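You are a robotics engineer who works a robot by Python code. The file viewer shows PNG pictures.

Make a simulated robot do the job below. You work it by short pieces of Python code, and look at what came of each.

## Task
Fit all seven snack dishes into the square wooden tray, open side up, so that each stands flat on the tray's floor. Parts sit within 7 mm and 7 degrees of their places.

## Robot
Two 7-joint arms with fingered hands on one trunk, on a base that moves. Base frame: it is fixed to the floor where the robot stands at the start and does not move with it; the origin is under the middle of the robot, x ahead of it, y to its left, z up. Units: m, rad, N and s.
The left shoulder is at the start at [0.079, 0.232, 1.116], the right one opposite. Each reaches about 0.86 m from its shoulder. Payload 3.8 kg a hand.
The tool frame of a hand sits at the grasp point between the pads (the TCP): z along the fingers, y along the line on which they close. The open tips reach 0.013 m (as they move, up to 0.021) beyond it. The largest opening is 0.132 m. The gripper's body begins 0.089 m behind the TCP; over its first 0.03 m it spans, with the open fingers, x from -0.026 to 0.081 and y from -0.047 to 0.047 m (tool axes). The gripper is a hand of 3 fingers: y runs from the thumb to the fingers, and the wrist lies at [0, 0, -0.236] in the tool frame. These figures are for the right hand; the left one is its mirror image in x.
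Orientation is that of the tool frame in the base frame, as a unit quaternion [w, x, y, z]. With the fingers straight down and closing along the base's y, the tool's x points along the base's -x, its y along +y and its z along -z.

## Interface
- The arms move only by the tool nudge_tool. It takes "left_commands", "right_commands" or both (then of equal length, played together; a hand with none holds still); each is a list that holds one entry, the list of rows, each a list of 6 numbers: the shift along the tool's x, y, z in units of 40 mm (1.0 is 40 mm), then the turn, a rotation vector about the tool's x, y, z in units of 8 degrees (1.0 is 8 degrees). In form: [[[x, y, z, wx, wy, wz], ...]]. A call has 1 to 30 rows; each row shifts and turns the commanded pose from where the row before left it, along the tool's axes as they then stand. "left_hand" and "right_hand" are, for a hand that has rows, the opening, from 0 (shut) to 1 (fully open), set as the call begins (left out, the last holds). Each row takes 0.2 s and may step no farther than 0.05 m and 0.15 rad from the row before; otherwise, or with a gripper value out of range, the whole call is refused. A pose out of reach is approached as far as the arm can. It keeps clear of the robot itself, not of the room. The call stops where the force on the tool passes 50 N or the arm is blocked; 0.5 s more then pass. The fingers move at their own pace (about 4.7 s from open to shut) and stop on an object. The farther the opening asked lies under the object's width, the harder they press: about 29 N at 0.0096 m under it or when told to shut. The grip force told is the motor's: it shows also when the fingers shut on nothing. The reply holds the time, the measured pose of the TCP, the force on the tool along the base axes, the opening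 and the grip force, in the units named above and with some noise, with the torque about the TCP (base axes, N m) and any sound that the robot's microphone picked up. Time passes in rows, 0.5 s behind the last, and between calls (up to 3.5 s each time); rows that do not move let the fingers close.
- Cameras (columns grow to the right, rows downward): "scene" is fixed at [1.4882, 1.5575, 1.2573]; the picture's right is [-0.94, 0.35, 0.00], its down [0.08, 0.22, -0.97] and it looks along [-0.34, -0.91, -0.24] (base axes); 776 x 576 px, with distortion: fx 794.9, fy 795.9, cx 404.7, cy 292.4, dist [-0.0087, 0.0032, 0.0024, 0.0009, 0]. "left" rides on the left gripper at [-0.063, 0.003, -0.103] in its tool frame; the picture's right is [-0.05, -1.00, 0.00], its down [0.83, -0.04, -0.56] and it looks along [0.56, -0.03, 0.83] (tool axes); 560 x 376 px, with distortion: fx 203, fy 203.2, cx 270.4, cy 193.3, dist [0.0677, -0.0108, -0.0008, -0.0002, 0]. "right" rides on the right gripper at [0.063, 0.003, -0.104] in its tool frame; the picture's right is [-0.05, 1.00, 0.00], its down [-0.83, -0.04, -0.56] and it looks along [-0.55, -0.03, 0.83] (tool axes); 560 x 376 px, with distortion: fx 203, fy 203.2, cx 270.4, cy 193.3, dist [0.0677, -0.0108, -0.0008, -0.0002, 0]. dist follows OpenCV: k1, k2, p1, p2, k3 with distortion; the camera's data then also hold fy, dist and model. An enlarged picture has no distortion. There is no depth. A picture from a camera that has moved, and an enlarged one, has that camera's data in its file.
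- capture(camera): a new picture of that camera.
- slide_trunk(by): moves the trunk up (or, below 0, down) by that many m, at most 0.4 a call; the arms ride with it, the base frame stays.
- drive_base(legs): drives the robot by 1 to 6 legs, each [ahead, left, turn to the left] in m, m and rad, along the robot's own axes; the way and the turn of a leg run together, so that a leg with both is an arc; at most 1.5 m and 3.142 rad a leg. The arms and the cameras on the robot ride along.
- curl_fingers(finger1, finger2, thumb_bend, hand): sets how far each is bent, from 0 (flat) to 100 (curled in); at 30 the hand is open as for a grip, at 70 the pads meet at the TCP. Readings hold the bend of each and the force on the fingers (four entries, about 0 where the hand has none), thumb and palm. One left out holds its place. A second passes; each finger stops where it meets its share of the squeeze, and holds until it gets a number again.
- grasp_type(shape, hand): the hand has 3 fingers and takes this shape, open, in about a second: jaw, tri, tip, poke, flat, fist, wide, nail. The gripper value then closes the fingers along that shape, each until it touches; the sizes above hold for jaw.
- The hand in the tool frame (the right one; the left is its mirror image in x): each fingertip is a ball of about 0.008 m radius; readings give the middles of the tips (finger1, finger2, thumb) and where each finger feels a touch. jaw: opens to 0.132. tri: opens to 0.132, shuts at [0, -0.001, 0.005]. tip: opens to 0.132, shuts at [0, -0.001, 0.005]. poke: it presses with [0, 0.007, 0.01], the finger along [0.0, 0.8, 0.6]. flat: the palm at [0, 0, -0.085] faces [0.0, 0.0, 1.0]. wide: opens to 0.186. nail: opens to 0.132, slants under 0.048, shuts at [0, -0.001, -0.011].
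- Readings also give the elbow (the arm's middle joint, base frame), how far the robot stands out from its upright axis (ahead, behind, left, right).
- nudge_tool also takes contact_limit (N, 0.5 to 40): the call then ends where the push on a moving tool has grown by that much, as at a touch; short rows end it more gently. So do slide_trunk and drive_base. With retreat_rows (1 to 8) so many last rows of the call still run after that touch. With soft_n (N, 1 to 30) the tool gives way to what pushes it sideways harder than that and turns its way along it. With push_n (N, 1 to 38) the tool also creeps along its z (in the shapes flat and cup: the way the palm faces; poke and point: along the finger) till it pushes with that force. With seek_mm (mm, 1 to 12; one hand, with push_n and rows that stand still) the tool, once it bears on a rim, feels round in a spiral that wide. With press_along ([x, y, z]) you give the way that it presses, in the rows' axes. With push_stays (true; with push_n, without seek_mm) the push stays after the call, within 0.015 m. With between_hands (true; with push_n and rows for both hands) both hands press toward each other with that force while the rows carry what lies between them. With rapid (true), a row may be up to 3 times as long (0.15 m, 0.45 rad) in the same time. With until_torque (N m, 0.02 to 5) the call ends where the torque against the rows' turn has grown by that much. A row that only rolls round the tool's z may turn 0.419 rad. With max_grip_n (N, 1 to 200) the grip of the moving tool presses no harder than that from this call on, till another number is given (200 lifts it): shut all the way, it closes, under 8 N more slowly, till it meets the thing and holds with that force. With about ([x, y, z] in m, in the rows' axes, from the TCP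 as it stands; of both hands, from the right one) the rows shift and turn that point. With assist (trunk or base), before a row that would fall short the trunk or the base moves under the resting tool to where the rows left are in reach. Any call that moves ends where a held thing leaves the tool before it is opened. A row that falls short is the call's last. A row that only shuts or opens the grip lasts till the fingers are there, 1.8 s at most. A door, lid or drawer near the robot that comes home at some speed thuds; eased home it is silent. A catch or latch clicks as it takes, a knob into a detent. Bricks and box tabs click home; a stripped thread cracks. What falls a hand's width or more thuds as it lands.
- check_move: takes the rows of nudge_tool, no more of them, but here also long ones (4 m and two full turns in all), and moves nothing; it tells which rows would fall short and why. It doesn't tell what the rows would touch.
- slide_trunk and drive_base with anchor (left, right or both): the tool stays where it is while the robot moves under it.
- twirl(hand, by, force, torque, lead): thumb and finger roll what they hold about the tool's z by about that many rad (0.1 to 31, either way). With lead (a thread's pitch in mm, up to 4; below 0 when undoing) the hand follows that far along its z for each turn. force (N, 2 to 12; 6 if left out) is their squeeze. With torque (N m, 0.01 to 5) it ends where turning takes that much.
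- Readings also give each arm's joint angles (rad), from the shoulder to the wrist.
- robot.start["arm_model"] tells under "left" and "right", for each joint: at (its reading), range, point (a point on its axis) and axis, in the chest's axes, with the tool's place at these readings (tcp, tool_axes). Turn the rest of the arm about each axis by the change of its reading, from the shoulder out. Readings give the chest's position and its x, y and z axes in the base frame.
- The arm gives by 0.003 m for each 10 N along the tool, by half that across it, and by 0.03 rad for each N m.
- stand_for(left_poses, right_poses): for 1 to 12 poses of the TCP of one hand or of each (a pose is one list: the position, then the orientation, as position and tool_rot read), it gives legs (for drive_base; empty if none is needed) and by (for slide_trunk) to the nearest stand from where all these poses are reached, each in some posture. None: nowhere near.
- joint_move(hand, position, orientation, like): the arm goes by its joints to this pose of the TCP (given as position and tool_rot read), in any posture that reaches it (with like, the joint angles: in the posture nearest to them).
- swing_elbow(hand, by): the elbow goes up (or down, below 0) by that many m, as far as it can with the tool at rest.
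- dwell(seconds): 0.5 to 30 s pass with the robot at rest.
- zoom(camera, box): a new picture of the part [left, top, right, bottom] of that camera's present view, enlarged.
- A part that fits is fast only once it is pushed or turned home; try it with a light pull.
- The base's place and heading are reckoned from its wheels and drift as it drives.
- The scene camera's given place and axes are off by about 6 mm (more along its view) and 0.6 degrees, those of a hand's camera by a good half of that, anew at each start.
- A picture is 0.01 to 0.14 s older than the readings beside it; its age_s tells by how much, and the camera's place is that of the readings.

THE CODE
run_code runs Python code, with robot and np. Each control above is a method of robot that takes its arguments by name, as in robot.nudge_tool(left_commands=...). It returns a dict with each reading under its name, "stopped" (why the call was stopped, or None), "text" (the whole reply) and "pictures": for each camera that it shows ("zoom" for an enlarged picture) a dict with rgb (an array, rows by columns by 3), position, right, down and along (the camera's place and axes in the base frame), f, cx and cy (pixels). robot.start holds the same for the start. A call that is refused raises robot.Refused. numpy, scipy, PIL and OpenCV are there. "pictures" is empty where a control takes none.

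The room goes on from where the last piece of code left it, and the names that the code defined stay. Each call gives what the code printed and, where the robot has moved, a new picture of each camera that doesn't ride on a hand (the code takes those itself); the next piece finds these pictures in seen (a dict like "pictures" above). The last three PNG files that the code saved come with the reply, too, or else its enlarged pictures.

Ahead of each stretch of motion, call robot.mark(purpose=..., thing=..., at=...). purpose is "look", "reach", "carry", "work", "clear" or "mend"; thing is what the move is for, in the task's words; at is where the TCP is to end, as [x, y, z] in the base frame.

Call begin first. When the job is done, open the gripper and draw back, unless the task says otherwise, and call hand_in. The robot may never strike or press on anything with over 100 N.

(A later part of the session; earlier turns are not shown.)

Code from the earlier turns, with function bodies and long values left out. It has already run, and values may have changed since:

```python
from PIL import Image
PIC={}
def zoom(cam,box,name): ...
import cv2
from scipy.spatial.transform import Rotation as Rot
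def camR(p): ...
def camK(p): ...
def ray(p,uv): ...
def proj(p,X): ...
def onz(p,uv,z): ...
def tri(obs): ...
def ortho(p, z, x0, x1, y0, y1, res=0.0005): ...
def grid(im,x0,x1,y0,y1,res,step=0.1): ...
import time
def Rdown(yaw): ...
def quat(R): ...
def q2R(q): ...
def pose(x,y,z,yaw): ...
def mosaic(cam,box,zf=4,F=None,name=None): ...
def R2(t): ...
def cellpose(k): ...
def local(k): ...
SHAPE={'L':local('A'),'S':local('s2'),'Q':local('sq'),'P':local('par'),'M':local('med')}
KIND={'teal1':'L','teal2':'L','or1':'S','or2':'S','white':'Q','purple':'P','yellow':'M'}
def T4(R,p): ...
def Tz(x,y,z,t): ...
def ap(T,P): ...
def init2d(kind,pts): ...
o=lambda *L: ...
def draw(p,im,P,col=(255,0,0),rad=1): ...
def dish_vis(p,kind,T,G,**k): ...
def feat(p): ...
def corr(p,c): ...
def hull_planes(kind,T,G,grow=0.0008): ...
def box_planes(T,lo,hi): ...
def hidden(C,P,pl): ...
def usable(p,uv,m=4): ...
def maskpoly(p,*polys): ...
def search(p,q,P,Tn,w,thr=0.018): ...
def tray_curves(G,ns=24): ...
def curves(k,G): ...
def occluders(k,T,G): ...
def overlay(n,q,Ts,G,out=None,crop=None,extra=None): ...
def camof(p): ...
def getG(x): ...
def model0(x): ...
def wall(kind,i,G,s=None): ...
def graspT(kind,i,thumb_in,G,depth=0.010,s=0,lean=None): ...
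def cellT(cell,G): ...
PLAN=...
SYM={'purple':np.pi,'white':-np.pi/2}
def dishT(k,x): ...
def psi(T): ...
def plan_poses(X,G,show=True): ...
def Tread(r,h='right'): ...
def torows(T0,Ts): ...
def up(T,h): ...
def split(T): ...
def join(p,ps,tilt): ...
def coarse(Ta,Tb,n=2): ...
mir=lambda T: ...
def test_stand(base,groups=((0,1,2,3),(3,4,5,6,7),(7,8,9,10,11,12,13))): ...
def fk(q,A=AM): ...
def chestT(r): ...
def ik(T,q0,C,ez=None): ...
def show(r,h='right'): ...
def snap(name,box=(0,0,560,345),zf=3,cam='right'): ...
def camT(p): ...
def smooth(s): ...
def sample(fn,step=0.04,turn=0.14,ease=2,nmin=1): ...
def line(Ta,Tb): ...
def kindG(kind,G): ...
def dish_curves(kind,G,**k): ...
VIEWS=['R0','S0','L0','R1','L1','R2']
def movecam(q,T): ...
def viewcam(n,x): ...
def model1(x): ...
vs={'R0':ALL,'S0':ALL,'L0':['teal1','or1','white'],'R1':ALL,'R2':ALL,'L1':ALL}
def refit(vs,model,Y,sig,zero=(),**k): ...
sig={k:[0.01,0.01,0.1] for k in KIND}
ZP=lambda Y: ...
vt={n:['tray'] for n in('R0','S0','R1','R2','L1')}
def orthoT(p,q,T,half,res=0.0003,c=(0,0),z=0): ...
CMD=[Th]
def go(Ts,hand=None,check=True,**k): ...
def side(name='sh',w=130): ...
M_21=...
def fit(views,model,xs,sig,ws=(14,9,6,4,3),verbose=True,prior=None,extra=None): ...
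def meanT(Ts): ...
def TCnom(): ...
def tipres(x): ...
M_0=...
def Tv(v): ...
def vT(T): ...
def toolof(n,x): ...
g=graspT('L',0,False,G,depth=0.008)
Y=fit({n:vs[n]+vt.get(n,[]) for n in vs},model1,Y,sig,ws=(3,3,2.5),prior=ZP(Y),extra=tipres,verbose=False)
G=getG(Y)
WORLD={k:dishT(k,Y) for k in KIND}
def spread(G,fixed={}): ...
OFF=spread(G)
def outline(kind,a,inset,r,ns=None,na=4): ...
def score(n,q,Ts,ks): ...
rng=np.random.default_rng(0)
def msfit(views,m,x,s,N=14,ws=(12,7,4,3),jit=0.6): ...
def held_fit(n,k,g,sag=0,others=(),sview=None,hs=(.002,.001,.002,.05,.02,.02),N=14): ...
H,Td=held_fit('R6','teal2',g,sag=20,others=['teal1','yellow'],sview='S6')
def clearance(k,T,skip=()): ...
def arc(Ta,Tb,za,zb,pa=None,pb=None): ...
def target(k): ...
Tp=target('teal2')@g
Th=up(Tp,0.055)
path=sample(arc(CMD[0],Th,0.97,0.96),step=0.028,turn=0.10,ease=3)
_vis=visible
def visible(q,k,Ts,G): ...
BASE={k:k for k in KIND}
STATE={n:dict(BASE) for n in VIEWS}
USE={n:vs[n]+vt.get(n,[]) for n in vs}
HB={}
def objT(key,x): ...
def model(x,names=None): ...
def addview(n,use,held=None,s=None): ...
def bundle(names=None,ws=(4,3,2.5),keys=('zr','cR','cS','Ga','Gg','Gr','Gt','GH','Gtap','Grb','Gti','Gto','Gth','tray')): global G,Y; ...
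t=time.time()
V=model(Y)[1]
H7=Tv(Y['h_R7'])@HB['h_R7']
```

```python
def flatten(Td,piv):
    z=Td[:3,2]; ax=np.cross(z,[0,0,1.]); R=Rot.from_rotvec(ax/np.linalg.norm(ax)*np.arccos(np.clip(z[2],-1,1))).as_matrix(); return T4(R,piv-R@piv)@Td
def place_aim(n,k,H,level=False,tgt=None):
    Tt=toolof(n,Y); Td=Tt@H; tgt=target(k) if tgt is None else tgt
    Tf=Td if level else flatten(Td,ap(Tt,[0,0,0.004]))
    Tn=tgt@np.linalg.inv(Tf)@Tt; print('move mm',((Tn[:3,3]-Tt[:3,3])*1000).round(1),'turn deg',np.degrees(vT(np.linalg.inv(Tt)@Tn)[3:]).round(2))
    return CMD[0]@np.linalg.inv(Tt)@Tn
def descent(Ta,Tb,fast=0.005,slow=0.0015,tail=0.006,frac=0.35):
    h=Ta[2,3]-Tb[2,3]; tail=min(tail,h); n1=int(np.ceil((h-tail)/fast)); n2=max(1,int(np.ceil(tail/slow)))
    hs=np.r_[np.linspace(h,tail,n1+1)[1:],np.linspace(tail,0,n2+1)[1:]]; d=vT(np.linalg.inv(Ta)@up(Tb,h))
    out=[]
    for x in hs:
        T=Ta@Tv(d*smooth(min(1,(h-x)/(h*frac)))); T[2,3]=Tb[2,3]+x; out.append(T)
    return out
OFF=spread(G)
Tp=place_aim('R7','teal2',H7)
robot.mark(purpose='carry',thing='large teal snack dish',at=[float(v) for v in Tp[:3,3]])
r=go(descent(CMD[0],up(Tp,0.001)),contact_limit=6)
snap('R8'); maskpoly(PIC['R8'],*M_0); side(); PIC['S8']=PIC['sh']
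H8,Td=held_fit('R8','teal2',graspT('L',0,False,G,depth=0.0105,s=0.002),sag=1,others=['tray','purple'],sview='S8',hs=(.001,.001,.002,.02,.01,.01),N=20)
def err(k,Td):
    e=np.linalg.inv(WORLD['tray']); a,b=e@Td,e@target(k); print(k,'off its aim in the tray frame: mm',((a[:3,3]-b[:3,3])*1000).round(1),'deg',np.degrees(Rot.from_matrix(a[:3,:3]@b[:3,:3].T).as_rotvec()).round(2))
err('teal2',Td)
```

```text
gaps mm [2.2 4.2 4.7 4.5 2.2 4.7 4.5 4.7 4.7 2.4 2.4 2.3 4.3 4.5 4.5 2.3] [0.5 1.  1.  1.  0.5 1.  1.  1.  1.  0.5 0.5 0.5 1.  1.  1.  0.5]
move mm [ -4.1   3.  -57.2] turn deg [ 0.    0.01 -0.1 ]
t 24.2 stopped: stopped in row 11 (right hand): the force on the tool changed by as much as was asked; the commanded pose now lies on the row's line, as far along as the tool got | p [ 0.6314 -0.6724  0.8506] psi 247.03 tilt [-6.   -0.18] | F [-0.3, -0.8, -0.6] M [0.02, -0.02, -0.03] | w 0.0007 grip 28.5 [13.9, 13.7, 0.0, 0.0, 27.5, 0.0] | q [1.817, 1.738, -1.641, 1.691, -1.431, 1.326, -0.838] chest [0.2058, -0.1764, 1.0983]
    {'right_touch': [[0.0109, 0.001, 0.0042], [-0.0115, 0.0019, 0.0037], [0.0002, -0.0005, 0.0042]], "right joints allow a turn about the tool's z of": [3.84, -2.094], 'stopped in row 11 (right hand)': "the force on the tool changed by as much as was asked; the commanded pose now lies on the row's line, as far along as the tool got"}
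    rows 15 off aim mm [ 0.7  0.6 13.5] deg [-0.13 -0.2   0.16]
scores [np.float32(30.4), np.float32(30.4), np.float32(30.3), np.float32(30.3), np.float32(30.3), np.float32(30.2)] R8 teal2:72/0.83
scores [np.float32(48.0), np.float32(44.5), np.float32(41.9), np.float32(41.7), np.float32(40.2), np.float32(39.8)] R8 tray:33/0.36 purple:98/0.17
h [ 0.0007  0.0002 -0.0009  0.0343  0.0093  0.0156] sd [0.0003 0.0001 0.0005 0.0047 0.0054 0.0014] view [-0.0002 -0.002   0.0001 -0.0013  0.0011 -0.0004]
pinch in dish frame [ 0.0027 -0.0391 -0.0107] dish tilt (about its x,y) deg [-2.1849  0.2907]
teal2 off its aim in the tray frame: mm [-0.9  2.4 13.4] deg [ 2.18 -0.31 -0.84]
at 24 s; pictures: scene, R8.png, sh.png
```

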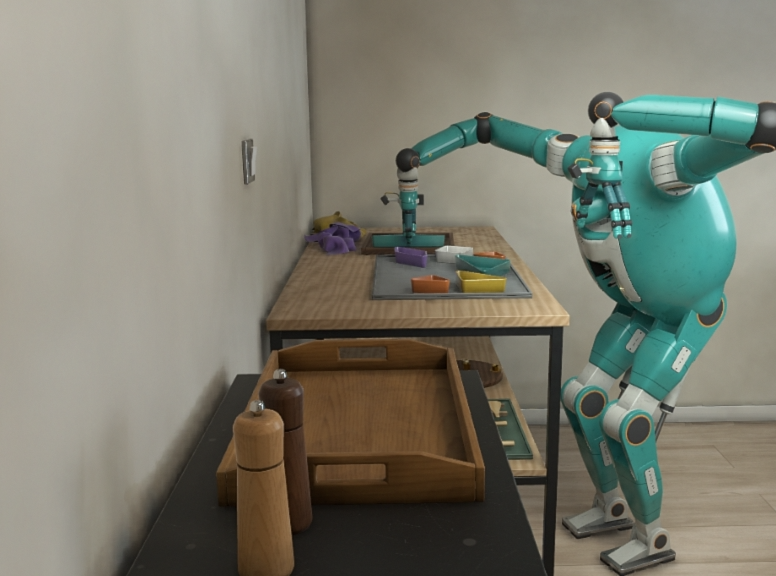

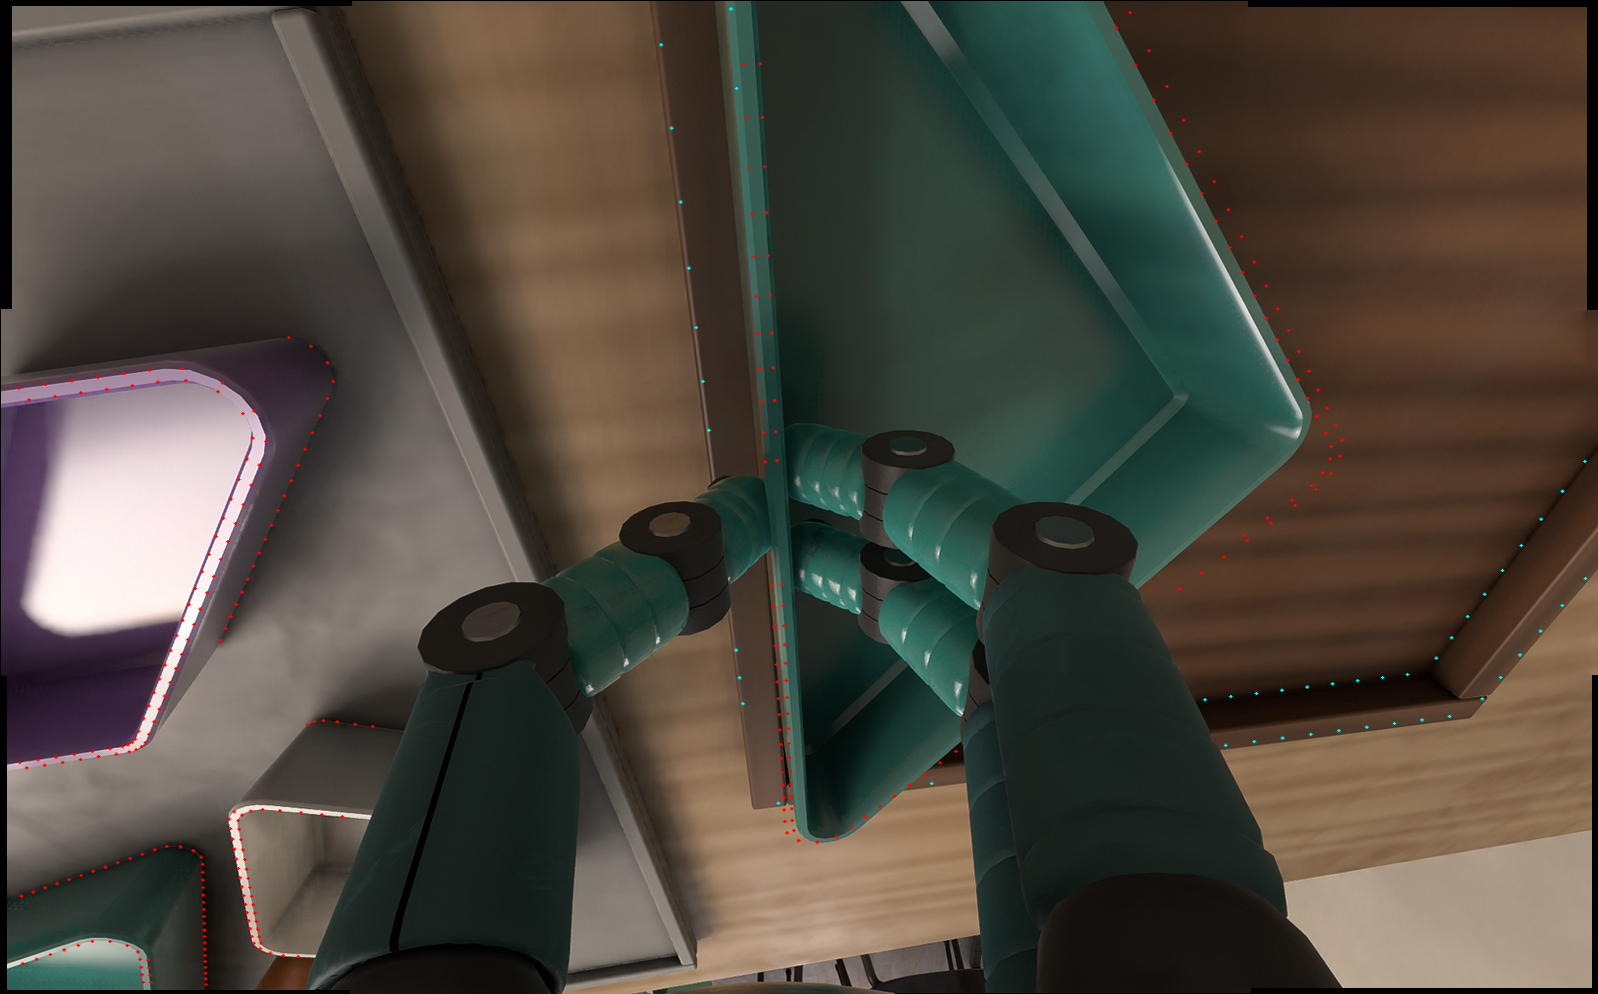

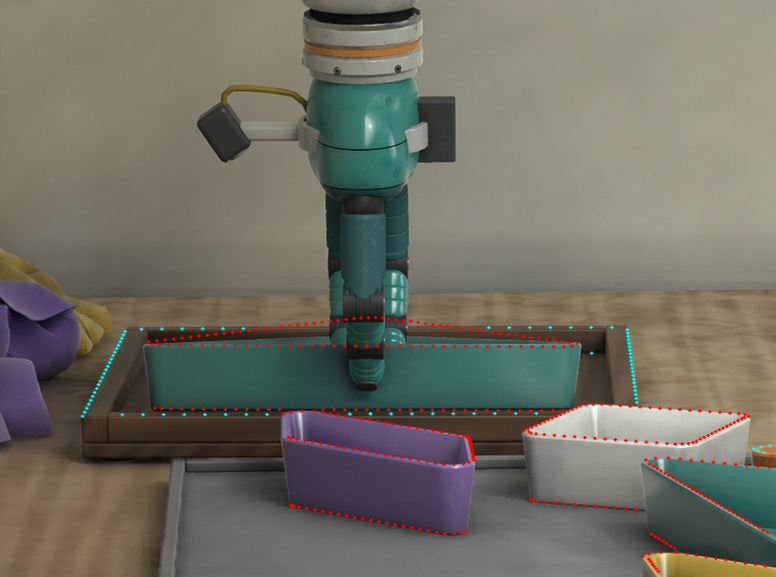

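```python
H8,Td=held_fit('R8','teal2',graspT('L',0,False,G,depth=0.0105,s=0.002),sag=7,others=['tray','purple'],sview='S8',hs=(.001,.001,.002,.02,.01,.01),N=20)
err('teal2',Td)
def extents(k,Td):
    P,_,_,Yy=dish_curves(KIND[k],G); P=ap(np.linalg.inv(WORLD['tray'])@Td,P)*1000
    for y,nm in((0,'rim'),(2,'bottom')): print('  ',nm,'min',P[Yy==y].min(0).round(1),'max',P[Yy==y].max(0).round(1))
extents('teal2',Td); print(G['ti'])
mosaic('right',[220,0,300,290],6,name='det'); im=PIC['det']['rgb']; Image.fromarray((im*1.8).clip(0,255).astype(np.uint8)).rotate(90,expand=True).save('det.png')
```

```text
scores [np.float32(47.9), np.float32(47.9), np.float32(47.9), np.float32(47.9), np.float32(47.9), np.float32(47.9)] R8 teal2:117/0.25
scores [np.float32(42.1), np.float32(41.5), np.float32(41.5), np.float32(41.4), np.float32(41.4), np.float32(41.2)] R8 tray:37/0.65 purple:87/0.67
h [ 0.0005  0.0008 -0.0011  0.0123  0.0042 -0.0129] sd [0.0002 0.     0.0003 0.0024 0.0038 0.0007] view [ 0.0006  0.0019 -0.0024 -0.0006  0.0018  0.0044]
pinch in dish frame [ 0.0025 -0.0396 -0.011 ] dish tilt (about its x,y) deg [-6.7306 -0.1007]
teal2 off its aim in the tray frame: mm [-1.9  0.9 14.8] deg [6.73 0.13 0.54]
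   rim min [-114.     9.5   25.7] max [108.4 131.   40.1]
   bottom min [-110.8   16.4   -6.7] max [105.1 131.8   7. ]
0.12978723680504722
at 24 s; pictures: R8.png, sh.png, det.png
```

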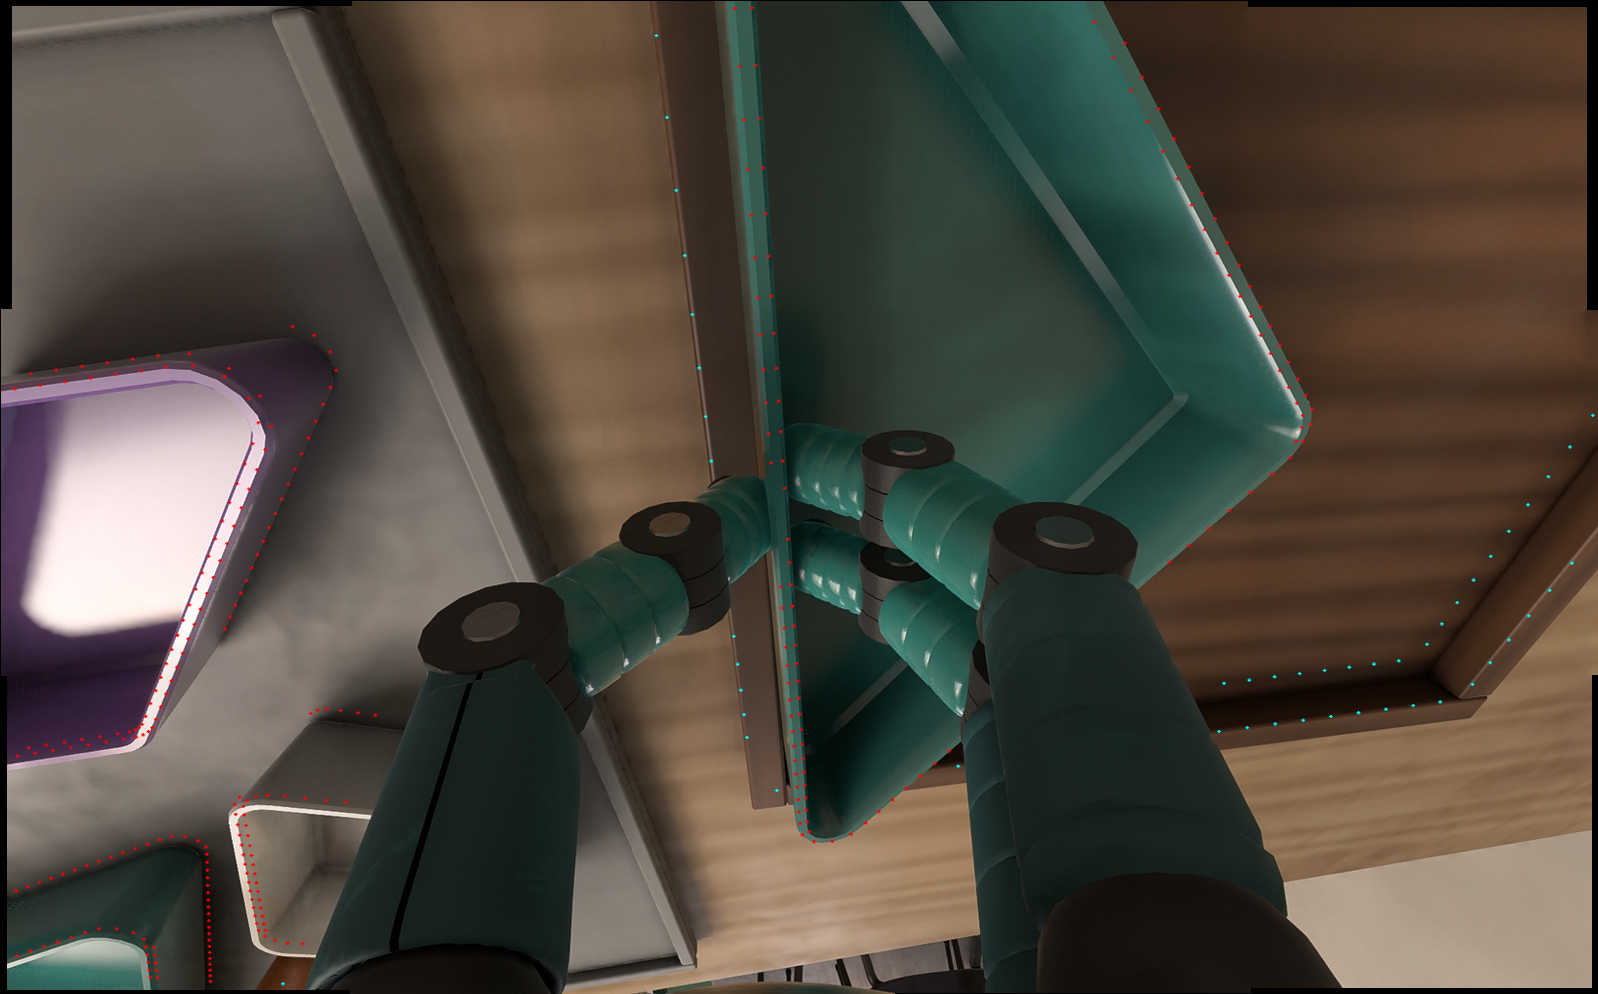

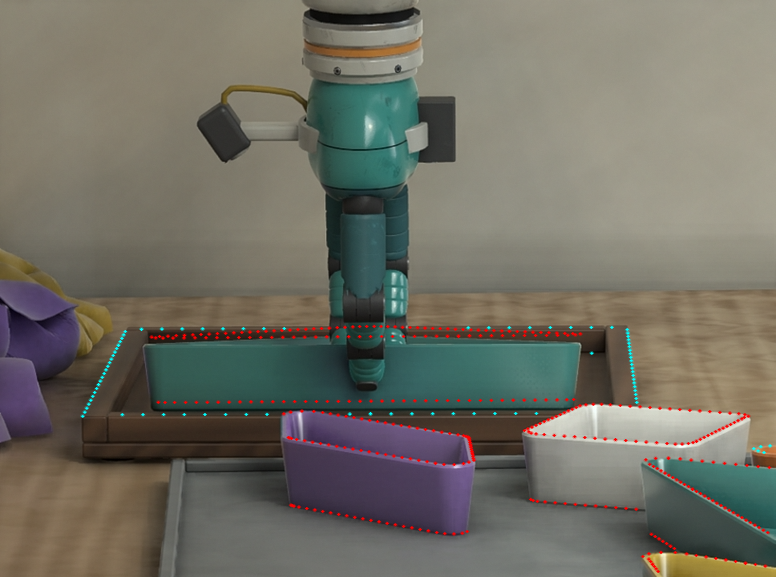

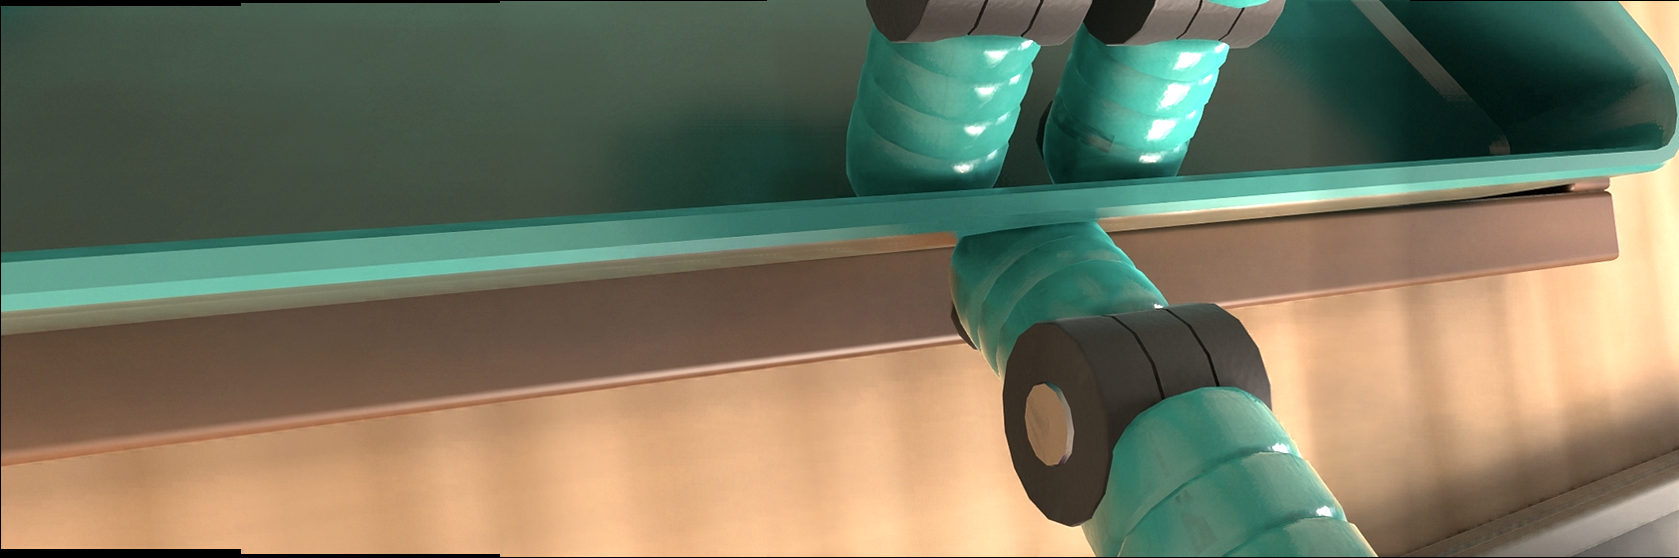

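```python
def dish_curves(kind,G,**k):
    P=[];T=[];W=[];Yy=[]
    for y,(ins,r,z) in enumerate(((G['g'],G['r'],-G['cz']),(G['g']+G['t'],G['r']-G['t'],0),(G['g']+G['tap'],G['rb'],-G['H']),(G['g']+G['cw'],G['r']-G['cw'],0))):
        p,n=outline(kind,G['a'],ins,r,**k); m=len(p)
        P.append(np.c_[p,np.full(m,z)]);T.append(np.c_[-n[:,1],n[:,0],np.zeros(m)]);W.append(np.c_[n,np.full(m,-G['tap']/G['H'])]);Yy.append(np.full(m,y))
    return np.vstack(P),np.vstack(T),np.vstack(W),np.concatenate(Yy)
def visible(q,k,Ts,G):
    P,Tn,W,Yy=curves(k,G); T=Ts[k]; P=ap(T,P); Tn=Tn@T[:3,:3].T; W=W@T[:3,:3].T
    v=q['position']-P; c=(v*W).sum(1)/np.linalg.norm(v,axis=1)
    if k=='tray': ok=((Yy<2)&(c<-0.02))|((Yy==2)&(c>0.15))
    elif (q['position']-T[:3,3])@T[:3,2]<0: ok=((Yy==0)&(c>0))|(Yy==2)
    else:
        uv=proj(q,P); t=proj(q,P+Tn*2e-4)-uv; t/=np.linalg.norm(t,axis=1)[:,None]+1e-12; d=proj(q,P+np.cross(Tn,T[:3,2])*G['t'])-uv
        wide=np.abs(t[:,0]*d[:,1]-t[:,1]*d[:,0])>7
        ok=((Yy==0)&(c<-0.02)&(c>-0.72))|((Yy==3)&(c<=-0.72))|((Yy==1)&(c>0.1))|((Yy==2)&(c>0.1))|((Yy==1)&wide)|((Yy==0)&wide&(c>=-0.02))
    for k2,T2 in Ts.items():
        if k2!=k or k=='tray':
            for pl in occluders(k2,T2,G): ok&=~hidden(q['position'],P,pl)
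    return P,Tn,Yy,ok
_tc=tray_curves
def tray_curves(G): return _tc(G,ns=40)
Y.update(Gcz=np.array(0.001),Gcw=np.array(0.001),Gg=np.array(0.0013),Gt=np.array(0.0027),Gr=np.array(0.0108),Gtap=np.array(0.0035)); sig.update(Gcz=.0005,Gcw=.0005); sig.pop('GrS',None); G=getG(Y)
Y['vR8']=np.array([-0.0002,-0.002,0.0001,-0.0013,0.0011,-0.0004])
addview('R8',['teal2','teal1','purple','white','tray'],('teal2',H8),'S8')
bundle(ws=(4,3,3,2.5),keys=('zr','cR','cS','Ga','Gg','Gr','Gt','GH','Gtap','Grb','Gcz','Gcw','Gti','Gto','Gth','tray'))
V=model(Y)[1]; overlay('R8',*V['R8'],G,out='R8.png'); overlay('S8',*V['S8'],G,out='sh.png')
Td=V['R8'][1]['teal2']; err('teal2',Td); extents('teal2',Td); print('tool vis',toolof('R8',Y)[:3,3],'aim',Tp[:3,3])
```

```text
R0 teal1:139/0.27 teal2:113/0.32 or1:74/0.25 or2:51/0.43 white:98/0.23 purple:109/0.24 yellow:52/0.50 tray:143/0.24
S0 teal1:114/0.28 teal2:69/0.69 or1:54/0.60 or2:75/0.69 white:70/0.30 purple:87/0.54 yellow:115/0.36 tray:182/0.26
L0 teal1:84/0.15 or1:96/0.10 white:21/0.18
R1 teal1:90/0.21 teal2:55/0.32 or1:61/0.18 or2:5/0.23 white:84/0.21 purple:113/0.20 yellow:65/0.39 tray:201/0.20
R2 teal1:101/0.15 teal2:10/0.36 or1:89/0.35 or2:43/0.31 white:60/0.36 purple:78/0.24 yellow:93/0.19 tray:169/0.17
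L1 teal1:60/0.13 teal2:44/0.18 or1:78/0.17 white:74/0.11 purple:65/0.28 yellow:75/0.30 tray:78/0.16
R3 teal1:98/0.48 teal2:103/0.27 or2:47/0.29
R4 teal1:67/0.09 teal2:128/0.25 or2:44/0.48 yellow:62/0.47
R6 teal2:144/0.18 teal1:107/0.23 yellow:48/0.24
S6 teal2:88/0.44
R7 teal2:145/0.33 teal1:109/0.28 purple:131/0.33 white:44/0.12 tray:88/0.20
S7 teal2:138/0.87
R8 teal2:125/0.29 teal1:49/0.24 purple:91/0.22 white:48/0.21 tray:58/0.31
S8 teal2:127/0.91
zr 0.8406 [0.0005]
cR [-0.0006  0.0007 -0.0035 -0.0007 -0.0038  0.0048] [0.0002 0.0003 0.0005 0.0005 0.0007 0.0009]
cS [0.0044 0.0032 0.0002 0.0027 0.0008 0.0107] [0.0027 0.0008 0.0029 0.0003 0.0012 0.0005]
Ga 0.0651 [0.0001]
Gg 0.001 [0.0001]
Gr 0.0111 [0.0001]
Gt 0.0029 [0.]
GH 0.0331 [0.0001]
Gtap 0.004 [0.0001]
Grb 0.0073 [0.0001]
Gcz 0.0012 [0.]
Gcw 0.0009 [0.0001]
Gti 0.1296 [0.0002]
Gto 0.1419 [0.0002]
Gth 0.0126 [0.0001]
tray [ 0.585  -0.7931  0.822  -0.4009] [0.0004 0.0004 0.0006 0.0011]
vR0 [-0.0002 -0.      0.0003  0.0001 -0.0006  0.0006] [0.0004 0.0004 0.0004 0.0006 0.0006 0.0007]
vL0 [-0.0002  0.0001 -0.      0.      0.0001 -0.0001] [0.0004 0.0004 0.0005 0.0009 0.0008 0.0009]
vR1 [ 0.      0.0005 -0.0007 -0.0003 -0.0002 -0.0006] [0.0003 0.0003 0.0003 0.0007 0.0006 0.0005]
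vR2 [ 0.0008  0.0004  0.0004 -0.0002  0.0007  0.0009] [0.0003 0.0003 0.0003 0.0006 0.0005 0.0005]
vL1 [ 0.0003 -0.0001 -0.0001 -0.0001 -0.      0.0003] [0.0004 0.0004 0.0004 0.0009 0.0008 0.0009]
vR3 [ 0.0006 -0.0001 -0.0011  0.0003  0.0006  0.0007] [0.0003 0.0003 0.0003 0.0008 0.0008 0.0007]
vR4 [ 0.     -0.0003  0.0003 -0.0008 -0.0002 -0.0002] [0.0003 0.0003 0.0003 0.0007 0.0007 0.0006]
vR6 [-0.0003  0.0003  0.0006 -0.0001 -0.0007  0.0001] [0.0004 0.0004 0.0004 0.0009 0.0008 0.0009]
vR7 [ 0.0004 -0.      0.0011  0.0008  0.0002 -0.0018] [0.0004 0.0004 0.0003 0.0008 0.0006 0.0006]
vR8 [-0.0001 -0.0011  0.0003  0.0004  0.0008  0.    ] [0.0004 0.0004 0.0003 0.0008 0.0006 0.0006]
teal2 off its aim in the tray frame: mm [-0.1  1.2 10.2] deg [6.79 0.18 0.69]
   rim min [-112.9    9.3   20. ] max [110.8 132.5  34.8]
   bottom min [-108.9   17.   -11.2] max [106.6 132.3   2.6]
tool vis [ 0.6323 -0.6719  0.8506] aim [ 0.6307 -0.673   0.8361]
at 24 s; pictures: R8.png, sh.png
```

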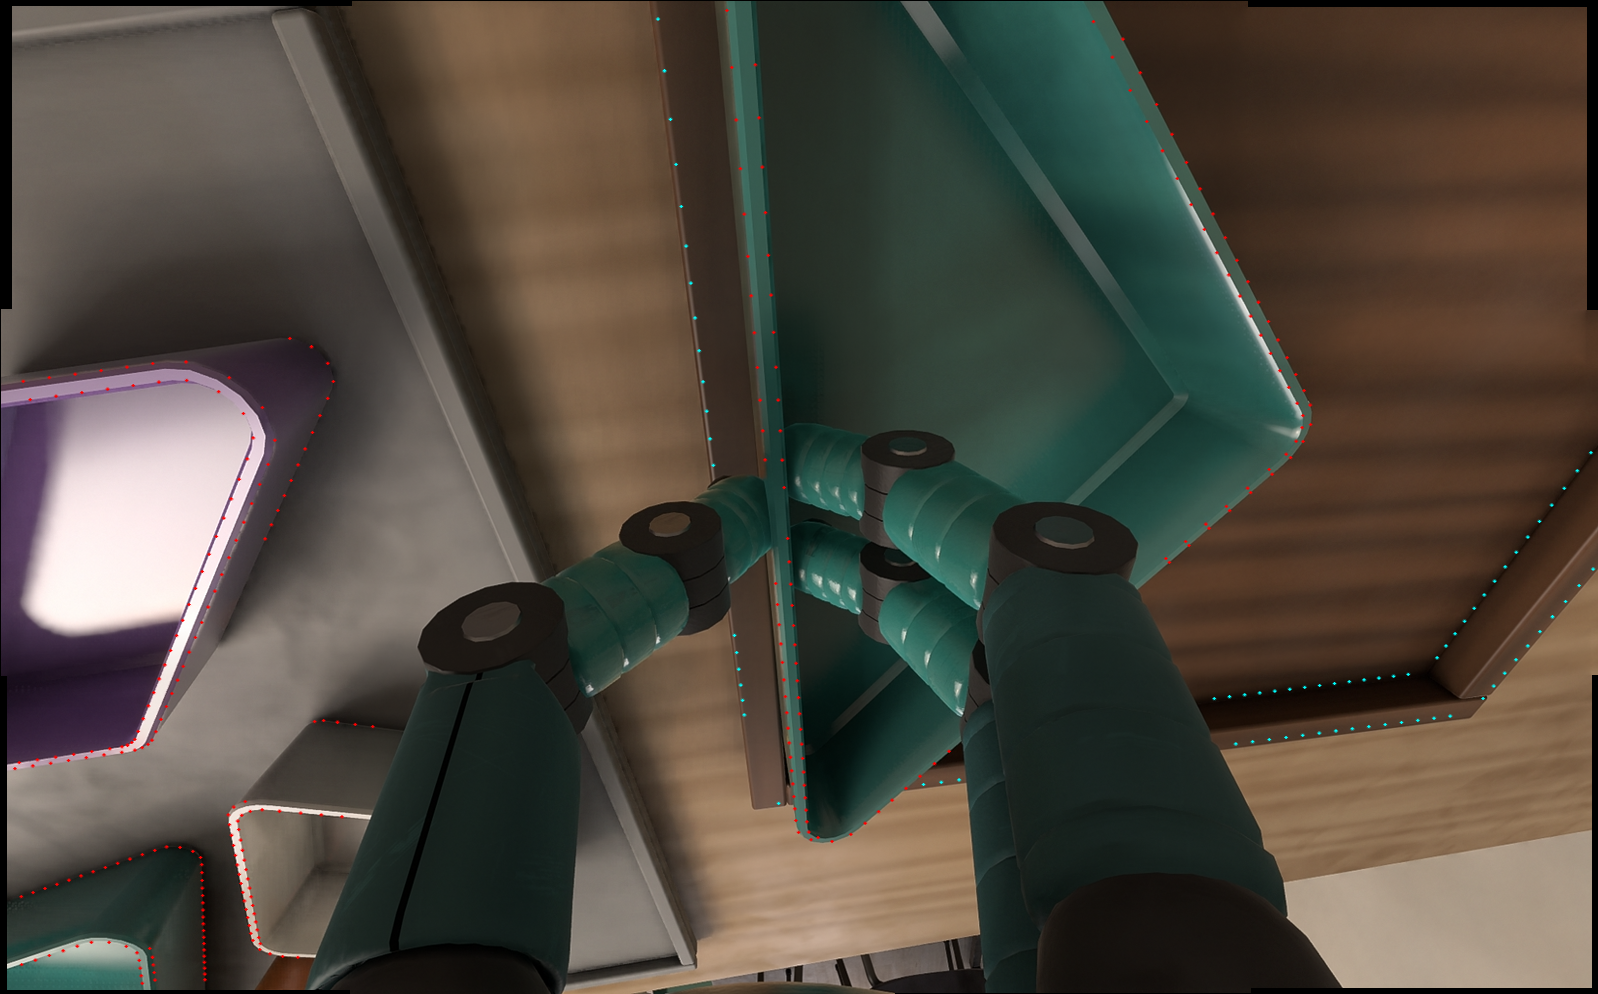

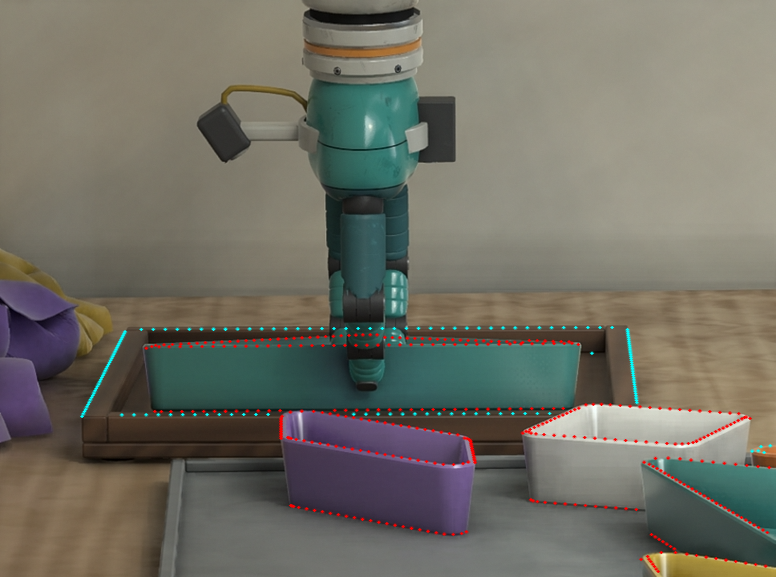

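```python
def go(Ts,hand=None,check=True,**k):
    rows=torows(CMD[0],Ts)
    if check:
        c=robot.check_move(right_commands=[rows])['text'].split('\n')[0]
        if 'every row' not in c: raise RuntimeError(c)
    if hand is not None: k['right_hand']=hand
    r=show(robot.nudge_tool(right_commands=[rows],**k)); Tm=Tread(r); end=Ts[-1]
    if r['stopped'] is not None:
        L=[CMD[0]]+list(Ts); cand=[a@Tv(vT(np.linalg.inv(a)@b)*s) for a,b in zip(L,L[1:]) for s in np.linspace(0,1,30)]
        end=min(cand,key=lambda T:np.linalg.norm(T[:3,3]-Tm[:3,3])); print('    short by',(end[:3,3]-Ts[-1][:3,3]))
    d=np.linalg.inv(end)@Tm; print('    rows',len(rows),'off aim mm',((Tm[:3,3]-end[:3,3])*1000).round(1),'deg',np.degrees(Rot.from_matrix(d[:3,:3]).as_rotvec()).round(2))
    CMD[0]=end
    return r
T=Tp.copy(); T[2,3]=0.8506; CMD[0]=T
OFF=spread(G); H8=Tv(Y['h_R8'])@HB['h_R8']
Tp=place_aim('R8','teal2',H8)
inw=-WORLD['tray'][:3,1]
def sh(T,v): T=T.copy(); T[:3,3]+=v; return T
h0=CMD[0][2,3]-Tp[2,3]
path=[sh(up(Tp,h),inw*d) for h,d in((h0,0.001),(h0-0.001,0.0012),(0.011,0.0012),(0.008,0.001),(0.0055,0.0005),(0.004,0),(0.0025,0),(0.001,0))]
robot.mark(purpose='carry',thing='large teal snack dish',at=[float(v) for v in Tp[:3,3]])
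r=go(path,contact_limit=5)
snap('R9'); maskpoly(PIC['R9'],*M_0); side(); PIC['S9']=PIC['sh']
def held_fit(n,k,g,sag=0,others=(),sview=None,hs=(.001,.001,.002,.02,.01,.01),N=16):
    H0=Tv(np.r_[0,0,0.004,np.radians(sag),0,0])@Tv(np.r_[0,0,-0.004,0,0,0])@np.linalg.inv(g)
    def m(x):
        Ts=dict(WORLD); Ts[k]=toolof(n,x)@Tv(x['h'])@H0
        V={n:(viewcam(n,x),Ts)}
        if sview: V[sview]=(viewcam(sview,x),Ts)
        return G,V
    x=dict(Y); x['h']=np.zeros(6); x['v'+n]=np.zeros(6)
    x=msfit({n:[k]},m,x,{'h':list(hs)},N=N); sd=fit.sd['h']
    if others: x=msfit({n:list(others)},m,x,{'v'+n:[.0015]*3+[.0015]*3},N=16,ws=(7,4,3))
    H=Tv(x['h'])@H0; V=m(x)[1]; overlay(n,*V[n],G,out=n+'.png')
    if sview: overlay(sview,*V[sview],G,out='sh.png')
    Td=V[n][1][k]
    print('h',x['h'],'sd',sd,'view',x['v'+n]); print('pinch in dish frame',ap(np.linalg.inv(H),[0,0,0.004]),'dish tilt (about its x,y) deg',np.degrees([np.arcsin(Td[2,1]),-np.arcsin(Td[2,0])]))
    Y['v'+n]=x['v'+n]
    return H,Td
H9,Td=held_fit('R9','teal2',graspT('L',0,False,G,depth=0.0105,s=0.002,lean=np.radians(5.9)),sag=(CMD[0][2,3]-Tp[2,3])*450,others=['tray','purple','white','teal1'],sview='S9')
err('teal2',Td); extents('teal2',Td)
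```

```text
gaps mm [1.6 3.1 3.6 3.3 1.6 3.6 3.3 3.6 3.6 1.9 1.9 1.7 3.1 3.3 3.3 1.7] [0.5 1.  1.  1.  0.5 1.  1.  1.  1.  0.5 0.5 0.5 1.  1.  1.  0.5]
move mm [ -0.3  -2.  -15. ] turn deg [ 0.01 -0.07  0.69]
t 26.8 stopped: stopped in row 8 (right hand): the force on the tool changed by as much as was asked; the commanded pose now lies on the row's line, as far along as the tool got | p [ 0.6316 -0.6738  0.8396] psi 246.67 tilt [-6.14 -0.25] | F [0.4, -1.6, -2.3] M [-0.04, -0.05, 0.0] | w 0.0007 grip 29.0 [12.9, 13.0, 0.0, 0.0, 25.7, 0.0] | q [1.791, 1.73, -1.644, 1.684, -1.436, 1.299, -0.833] chest [0.2059, -0.1764, 1.0983]
    {'right_touch': [[0.0106, 0.0026, 0.0039], [-0.0119, 0.0025, 0.0038], [-0.0007, -0.0017, 0.0035]], "right joints allow a turn about the tool's z of": [3.84, -2.094], 'stopped in row 8 (right hand)': "the force on the tool changed by as much as was asked; the commanded pose now lies on the row's line, as far along as the tool got"}
    short by [0.     0.     0.0029]
    rows 8 off aim mm [1.1 1.2 0. ] deg [-0.28 -0.24 -0.17]
scores [np.float32(54.0), np.float32(54.0), np.float32(54.0), np.float32(54.0), np.float32(54.0), np.float32(54.0)] R9 teal2:122/0.23
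scores [np.float32(84.5), np.float32(84.2), np.float32(84.1), np.float32(83.3), np.float32(83.0), np.float32(81.9)] R9 tray:85/0.57 purple:86/0.29 white:45/0.44 teal1:27/0.36
h [ 0.0005  0.0001 -0.0011 -0.0106  0.0032 -0.0141] sd [0.0002 0.     0.0003 0.0028 0.0035 0.0007] view [ 0.0011 -0.0014  0.      0.0019 -0.0002 -0.0019]
pinch in dish frame [ 0.0025 -0.0393 -0.0108] dish tilt (about its x,y) deg [-1.1257 -0.1761]
teal2 off its aim in the tray frame: mm [ 0.5 -0.3  2.2] deg [1.13 0.18 0.46]
   rim min [-112.3    7.3   19.9] max [111.5 130.9  22.7]
   bottom min [-108.2   11.9  -11.9] max [107.2 127.6  -9.3]
at 27 s; pictures: scene, R9.png, sh.png
```

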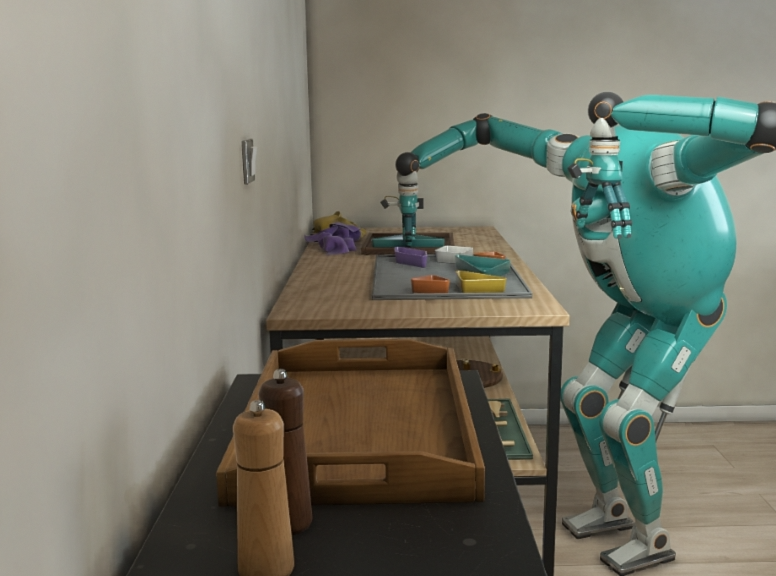

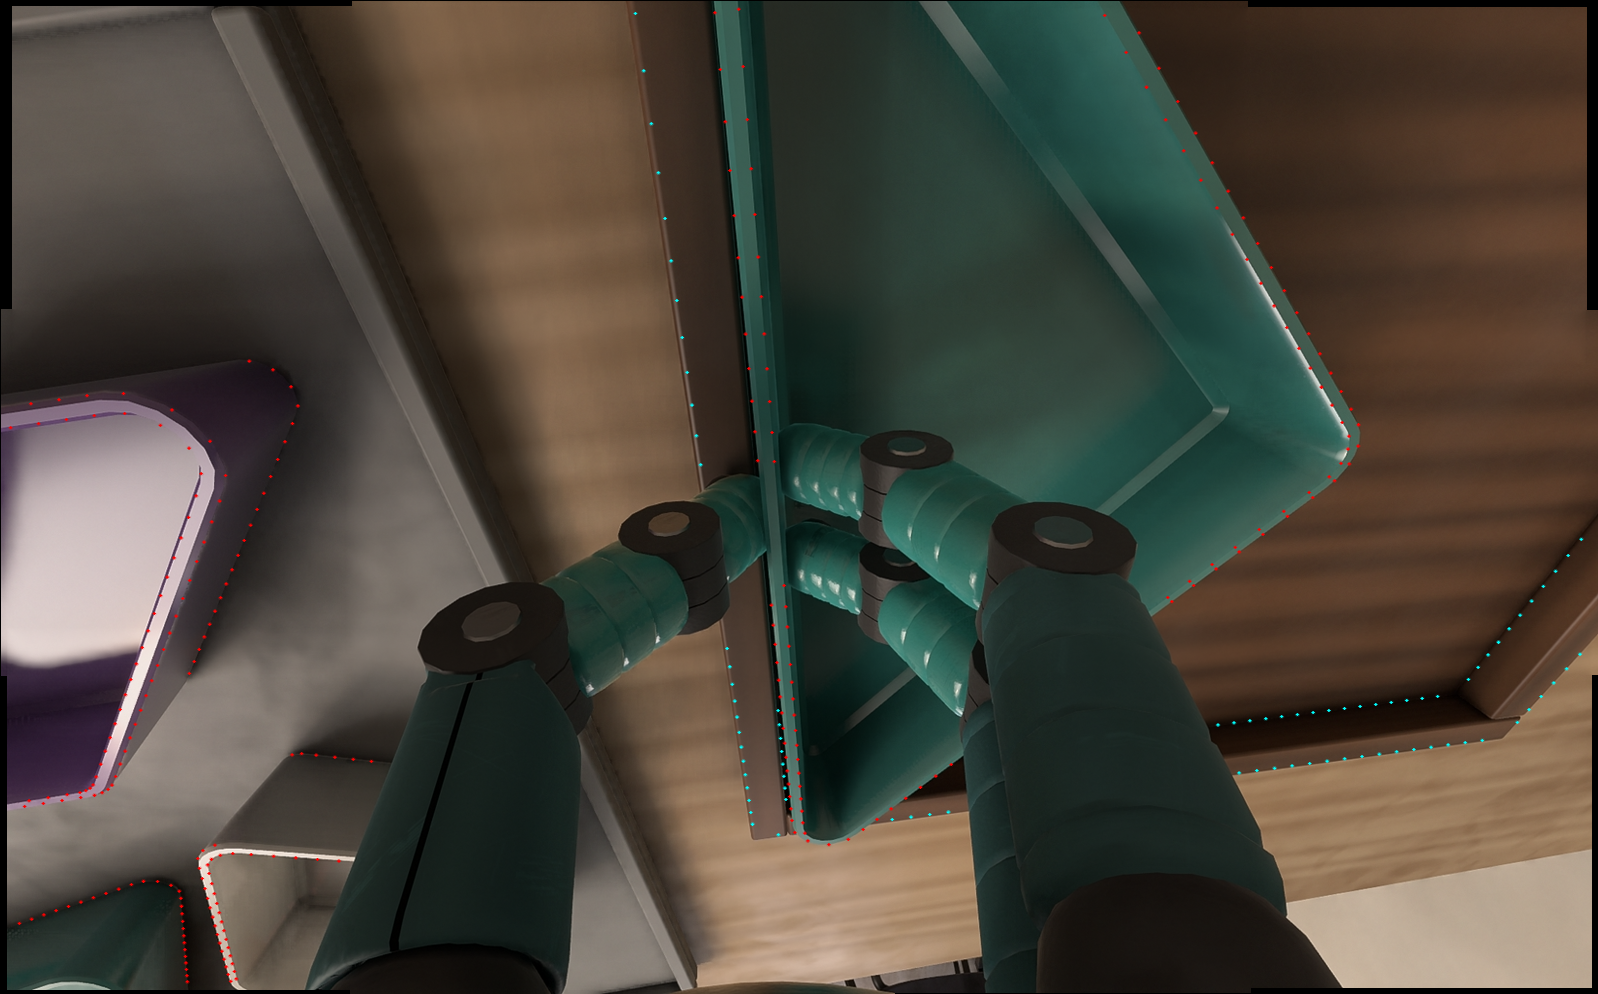

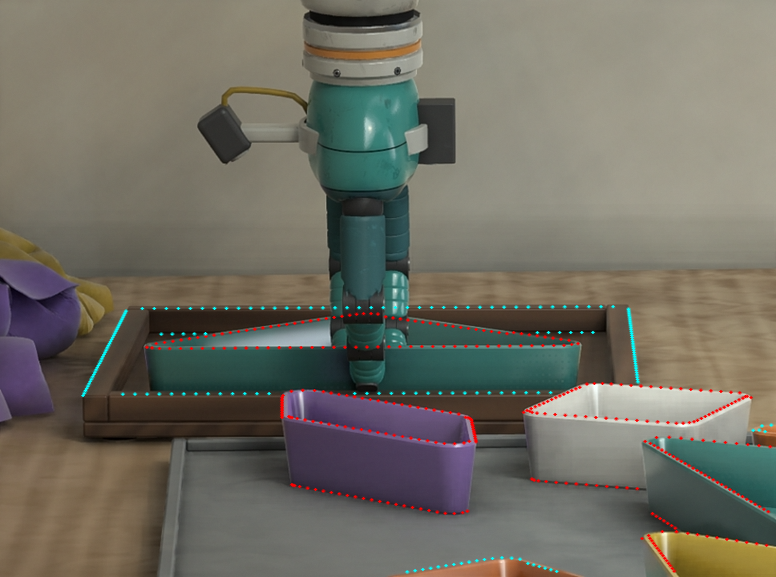

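```python
def route(Ta,Tb,la,lb,za,zb,pa=None,pb=None):
    A,B=up(Ta,la),up(Tb,lb); f=arc(A,B,za,zb,pa,pb)
    return lambda s:up(Ta,la*s/0.1) if s<0.1 else (up(Tb,lb*(1-s)/0.1) if s>0.9 else f((s-0.1)/0.8))
def placed(k,Td):
    key='p_'+k; Y[key]=np.array([Td[0,3],Td[1,3],np.arctan2(Td[1,0],Td[0,0])]); sig[key]=[.003,.003,.02]; sig['zp']=.002; BASE[k]=key; WORLD[k]=objT(key,Y)
def look(n,use,mask=None,N=10):
    snap(n); maskpoly(PIC[n],*(mask or M_21)); addview(n,use)
    x=msfit({n:list(use)},lambda x:model(x,[n]),Y,{'v'+n:[.0015]*3+[.0015]*3},N=N,ws=(7,4,3)); Y['v'+n]=x['v'+n]
    overlay(n,*model(Y,[n])[1][n],G,out=n+'.png'); print('view',Y['v'+n],'tool vs aim',vT(np.linalg.inv(CMD[0])@toolof(n,Y)))
Y['zp']=np.array(Y['tray'][2]-G['th']+G['H']+0.0005)
placed('teal2',flatten(Td,ap(Td,[0,0.078,-0.033])))
LEAN=np.radians(6.5)
g=graspT('L',0,True,G,depth=0.0075,lean=LEAN); Tg=WORLD['teal1']@g
REL=lambda T:[up(T,0.0002),up(T,0.0004),up(T,0.0012)]
path=REL(CMD[0])+sample(route(up(CMD[0],0.0012),Tg,0.025,0.028,0.91,0.91),step=0.03)
print(len(path))
robot.mark(purpose='clear',thing='large teal snack dish',at=[float(v) for v in up(CMD[0],0.03)[:3,3]])
r=go(path[:3],hand=0.16)
robot.mark(purpose='reach',thing='second large teal snack dish',at=[float(v) for v in Tg[:3,3]])
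r=go(path[3:])
look('R10',['teal1','white','purple','teal2','tray']); side()
```

```text
21
t 28.6 stopped: None | p [ 0.6306 -0.6747  0.8415] psi 246.56 tilt [-6.03 -0.27] | F [0.0, -0.3, -0.4] M [-0.08, 0.01, 0.0] | w 0.021 grip 0.1 [0.0, 0.1, 0.0, 0.1, 0.1, 0.0] | q [1.792, 1.731, -1.642, 1.684, -1.436, 1.3, -0.834] chest [0.2058, -0.1763, 1.0984]
    {"right joints allow a turn about the tool's z of": [3.84, -2.094]}
    rows 3 off aim mm [0.1 0.3 0.7] deg [-0.17 -0.27 -0.06]
t 32.7 stopped: None | p [ 0.6106 -0.3046  0.8385] psi 353.83 tilt [ 6.49 -0.03] | F [0.1, -0.3, -0.1] M [-0.01, 0.0, 0.01] | w 0.021 grip 0.1 [0.0, 0.0, 0.1, 0.0, 0.0, 0.0] | q [1.913, 1.063, -1.499, 1.943, -1.415, 1.37, -1.763] chest [0.2059, -0.1762, 1.0983]
    {"right joints allow a turn about the tool's z of": [5.236, -1.222]}
    rows 18 off aim mm [1.6 0.8 0.8] deg [-0.01 -0.04 -0.16]
scores [np.float32(81.7), np.float32(61.3), np.float32(48.6), np.float32(48.6), np.float32(47.5), np.float32(44.5)] R10 teal1:136/0.45 white:62/0.29 purple:32/0.24
view [ 0.0023  0.0005  0.0006 -0.0009  0.0005 -0.001 ] tool vs aim [ 0.002   0.0016  0.0001 -0.0005 -0.0027 -0.0016]
at 33 s; pictures: scene, R10.png, sh.png
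```

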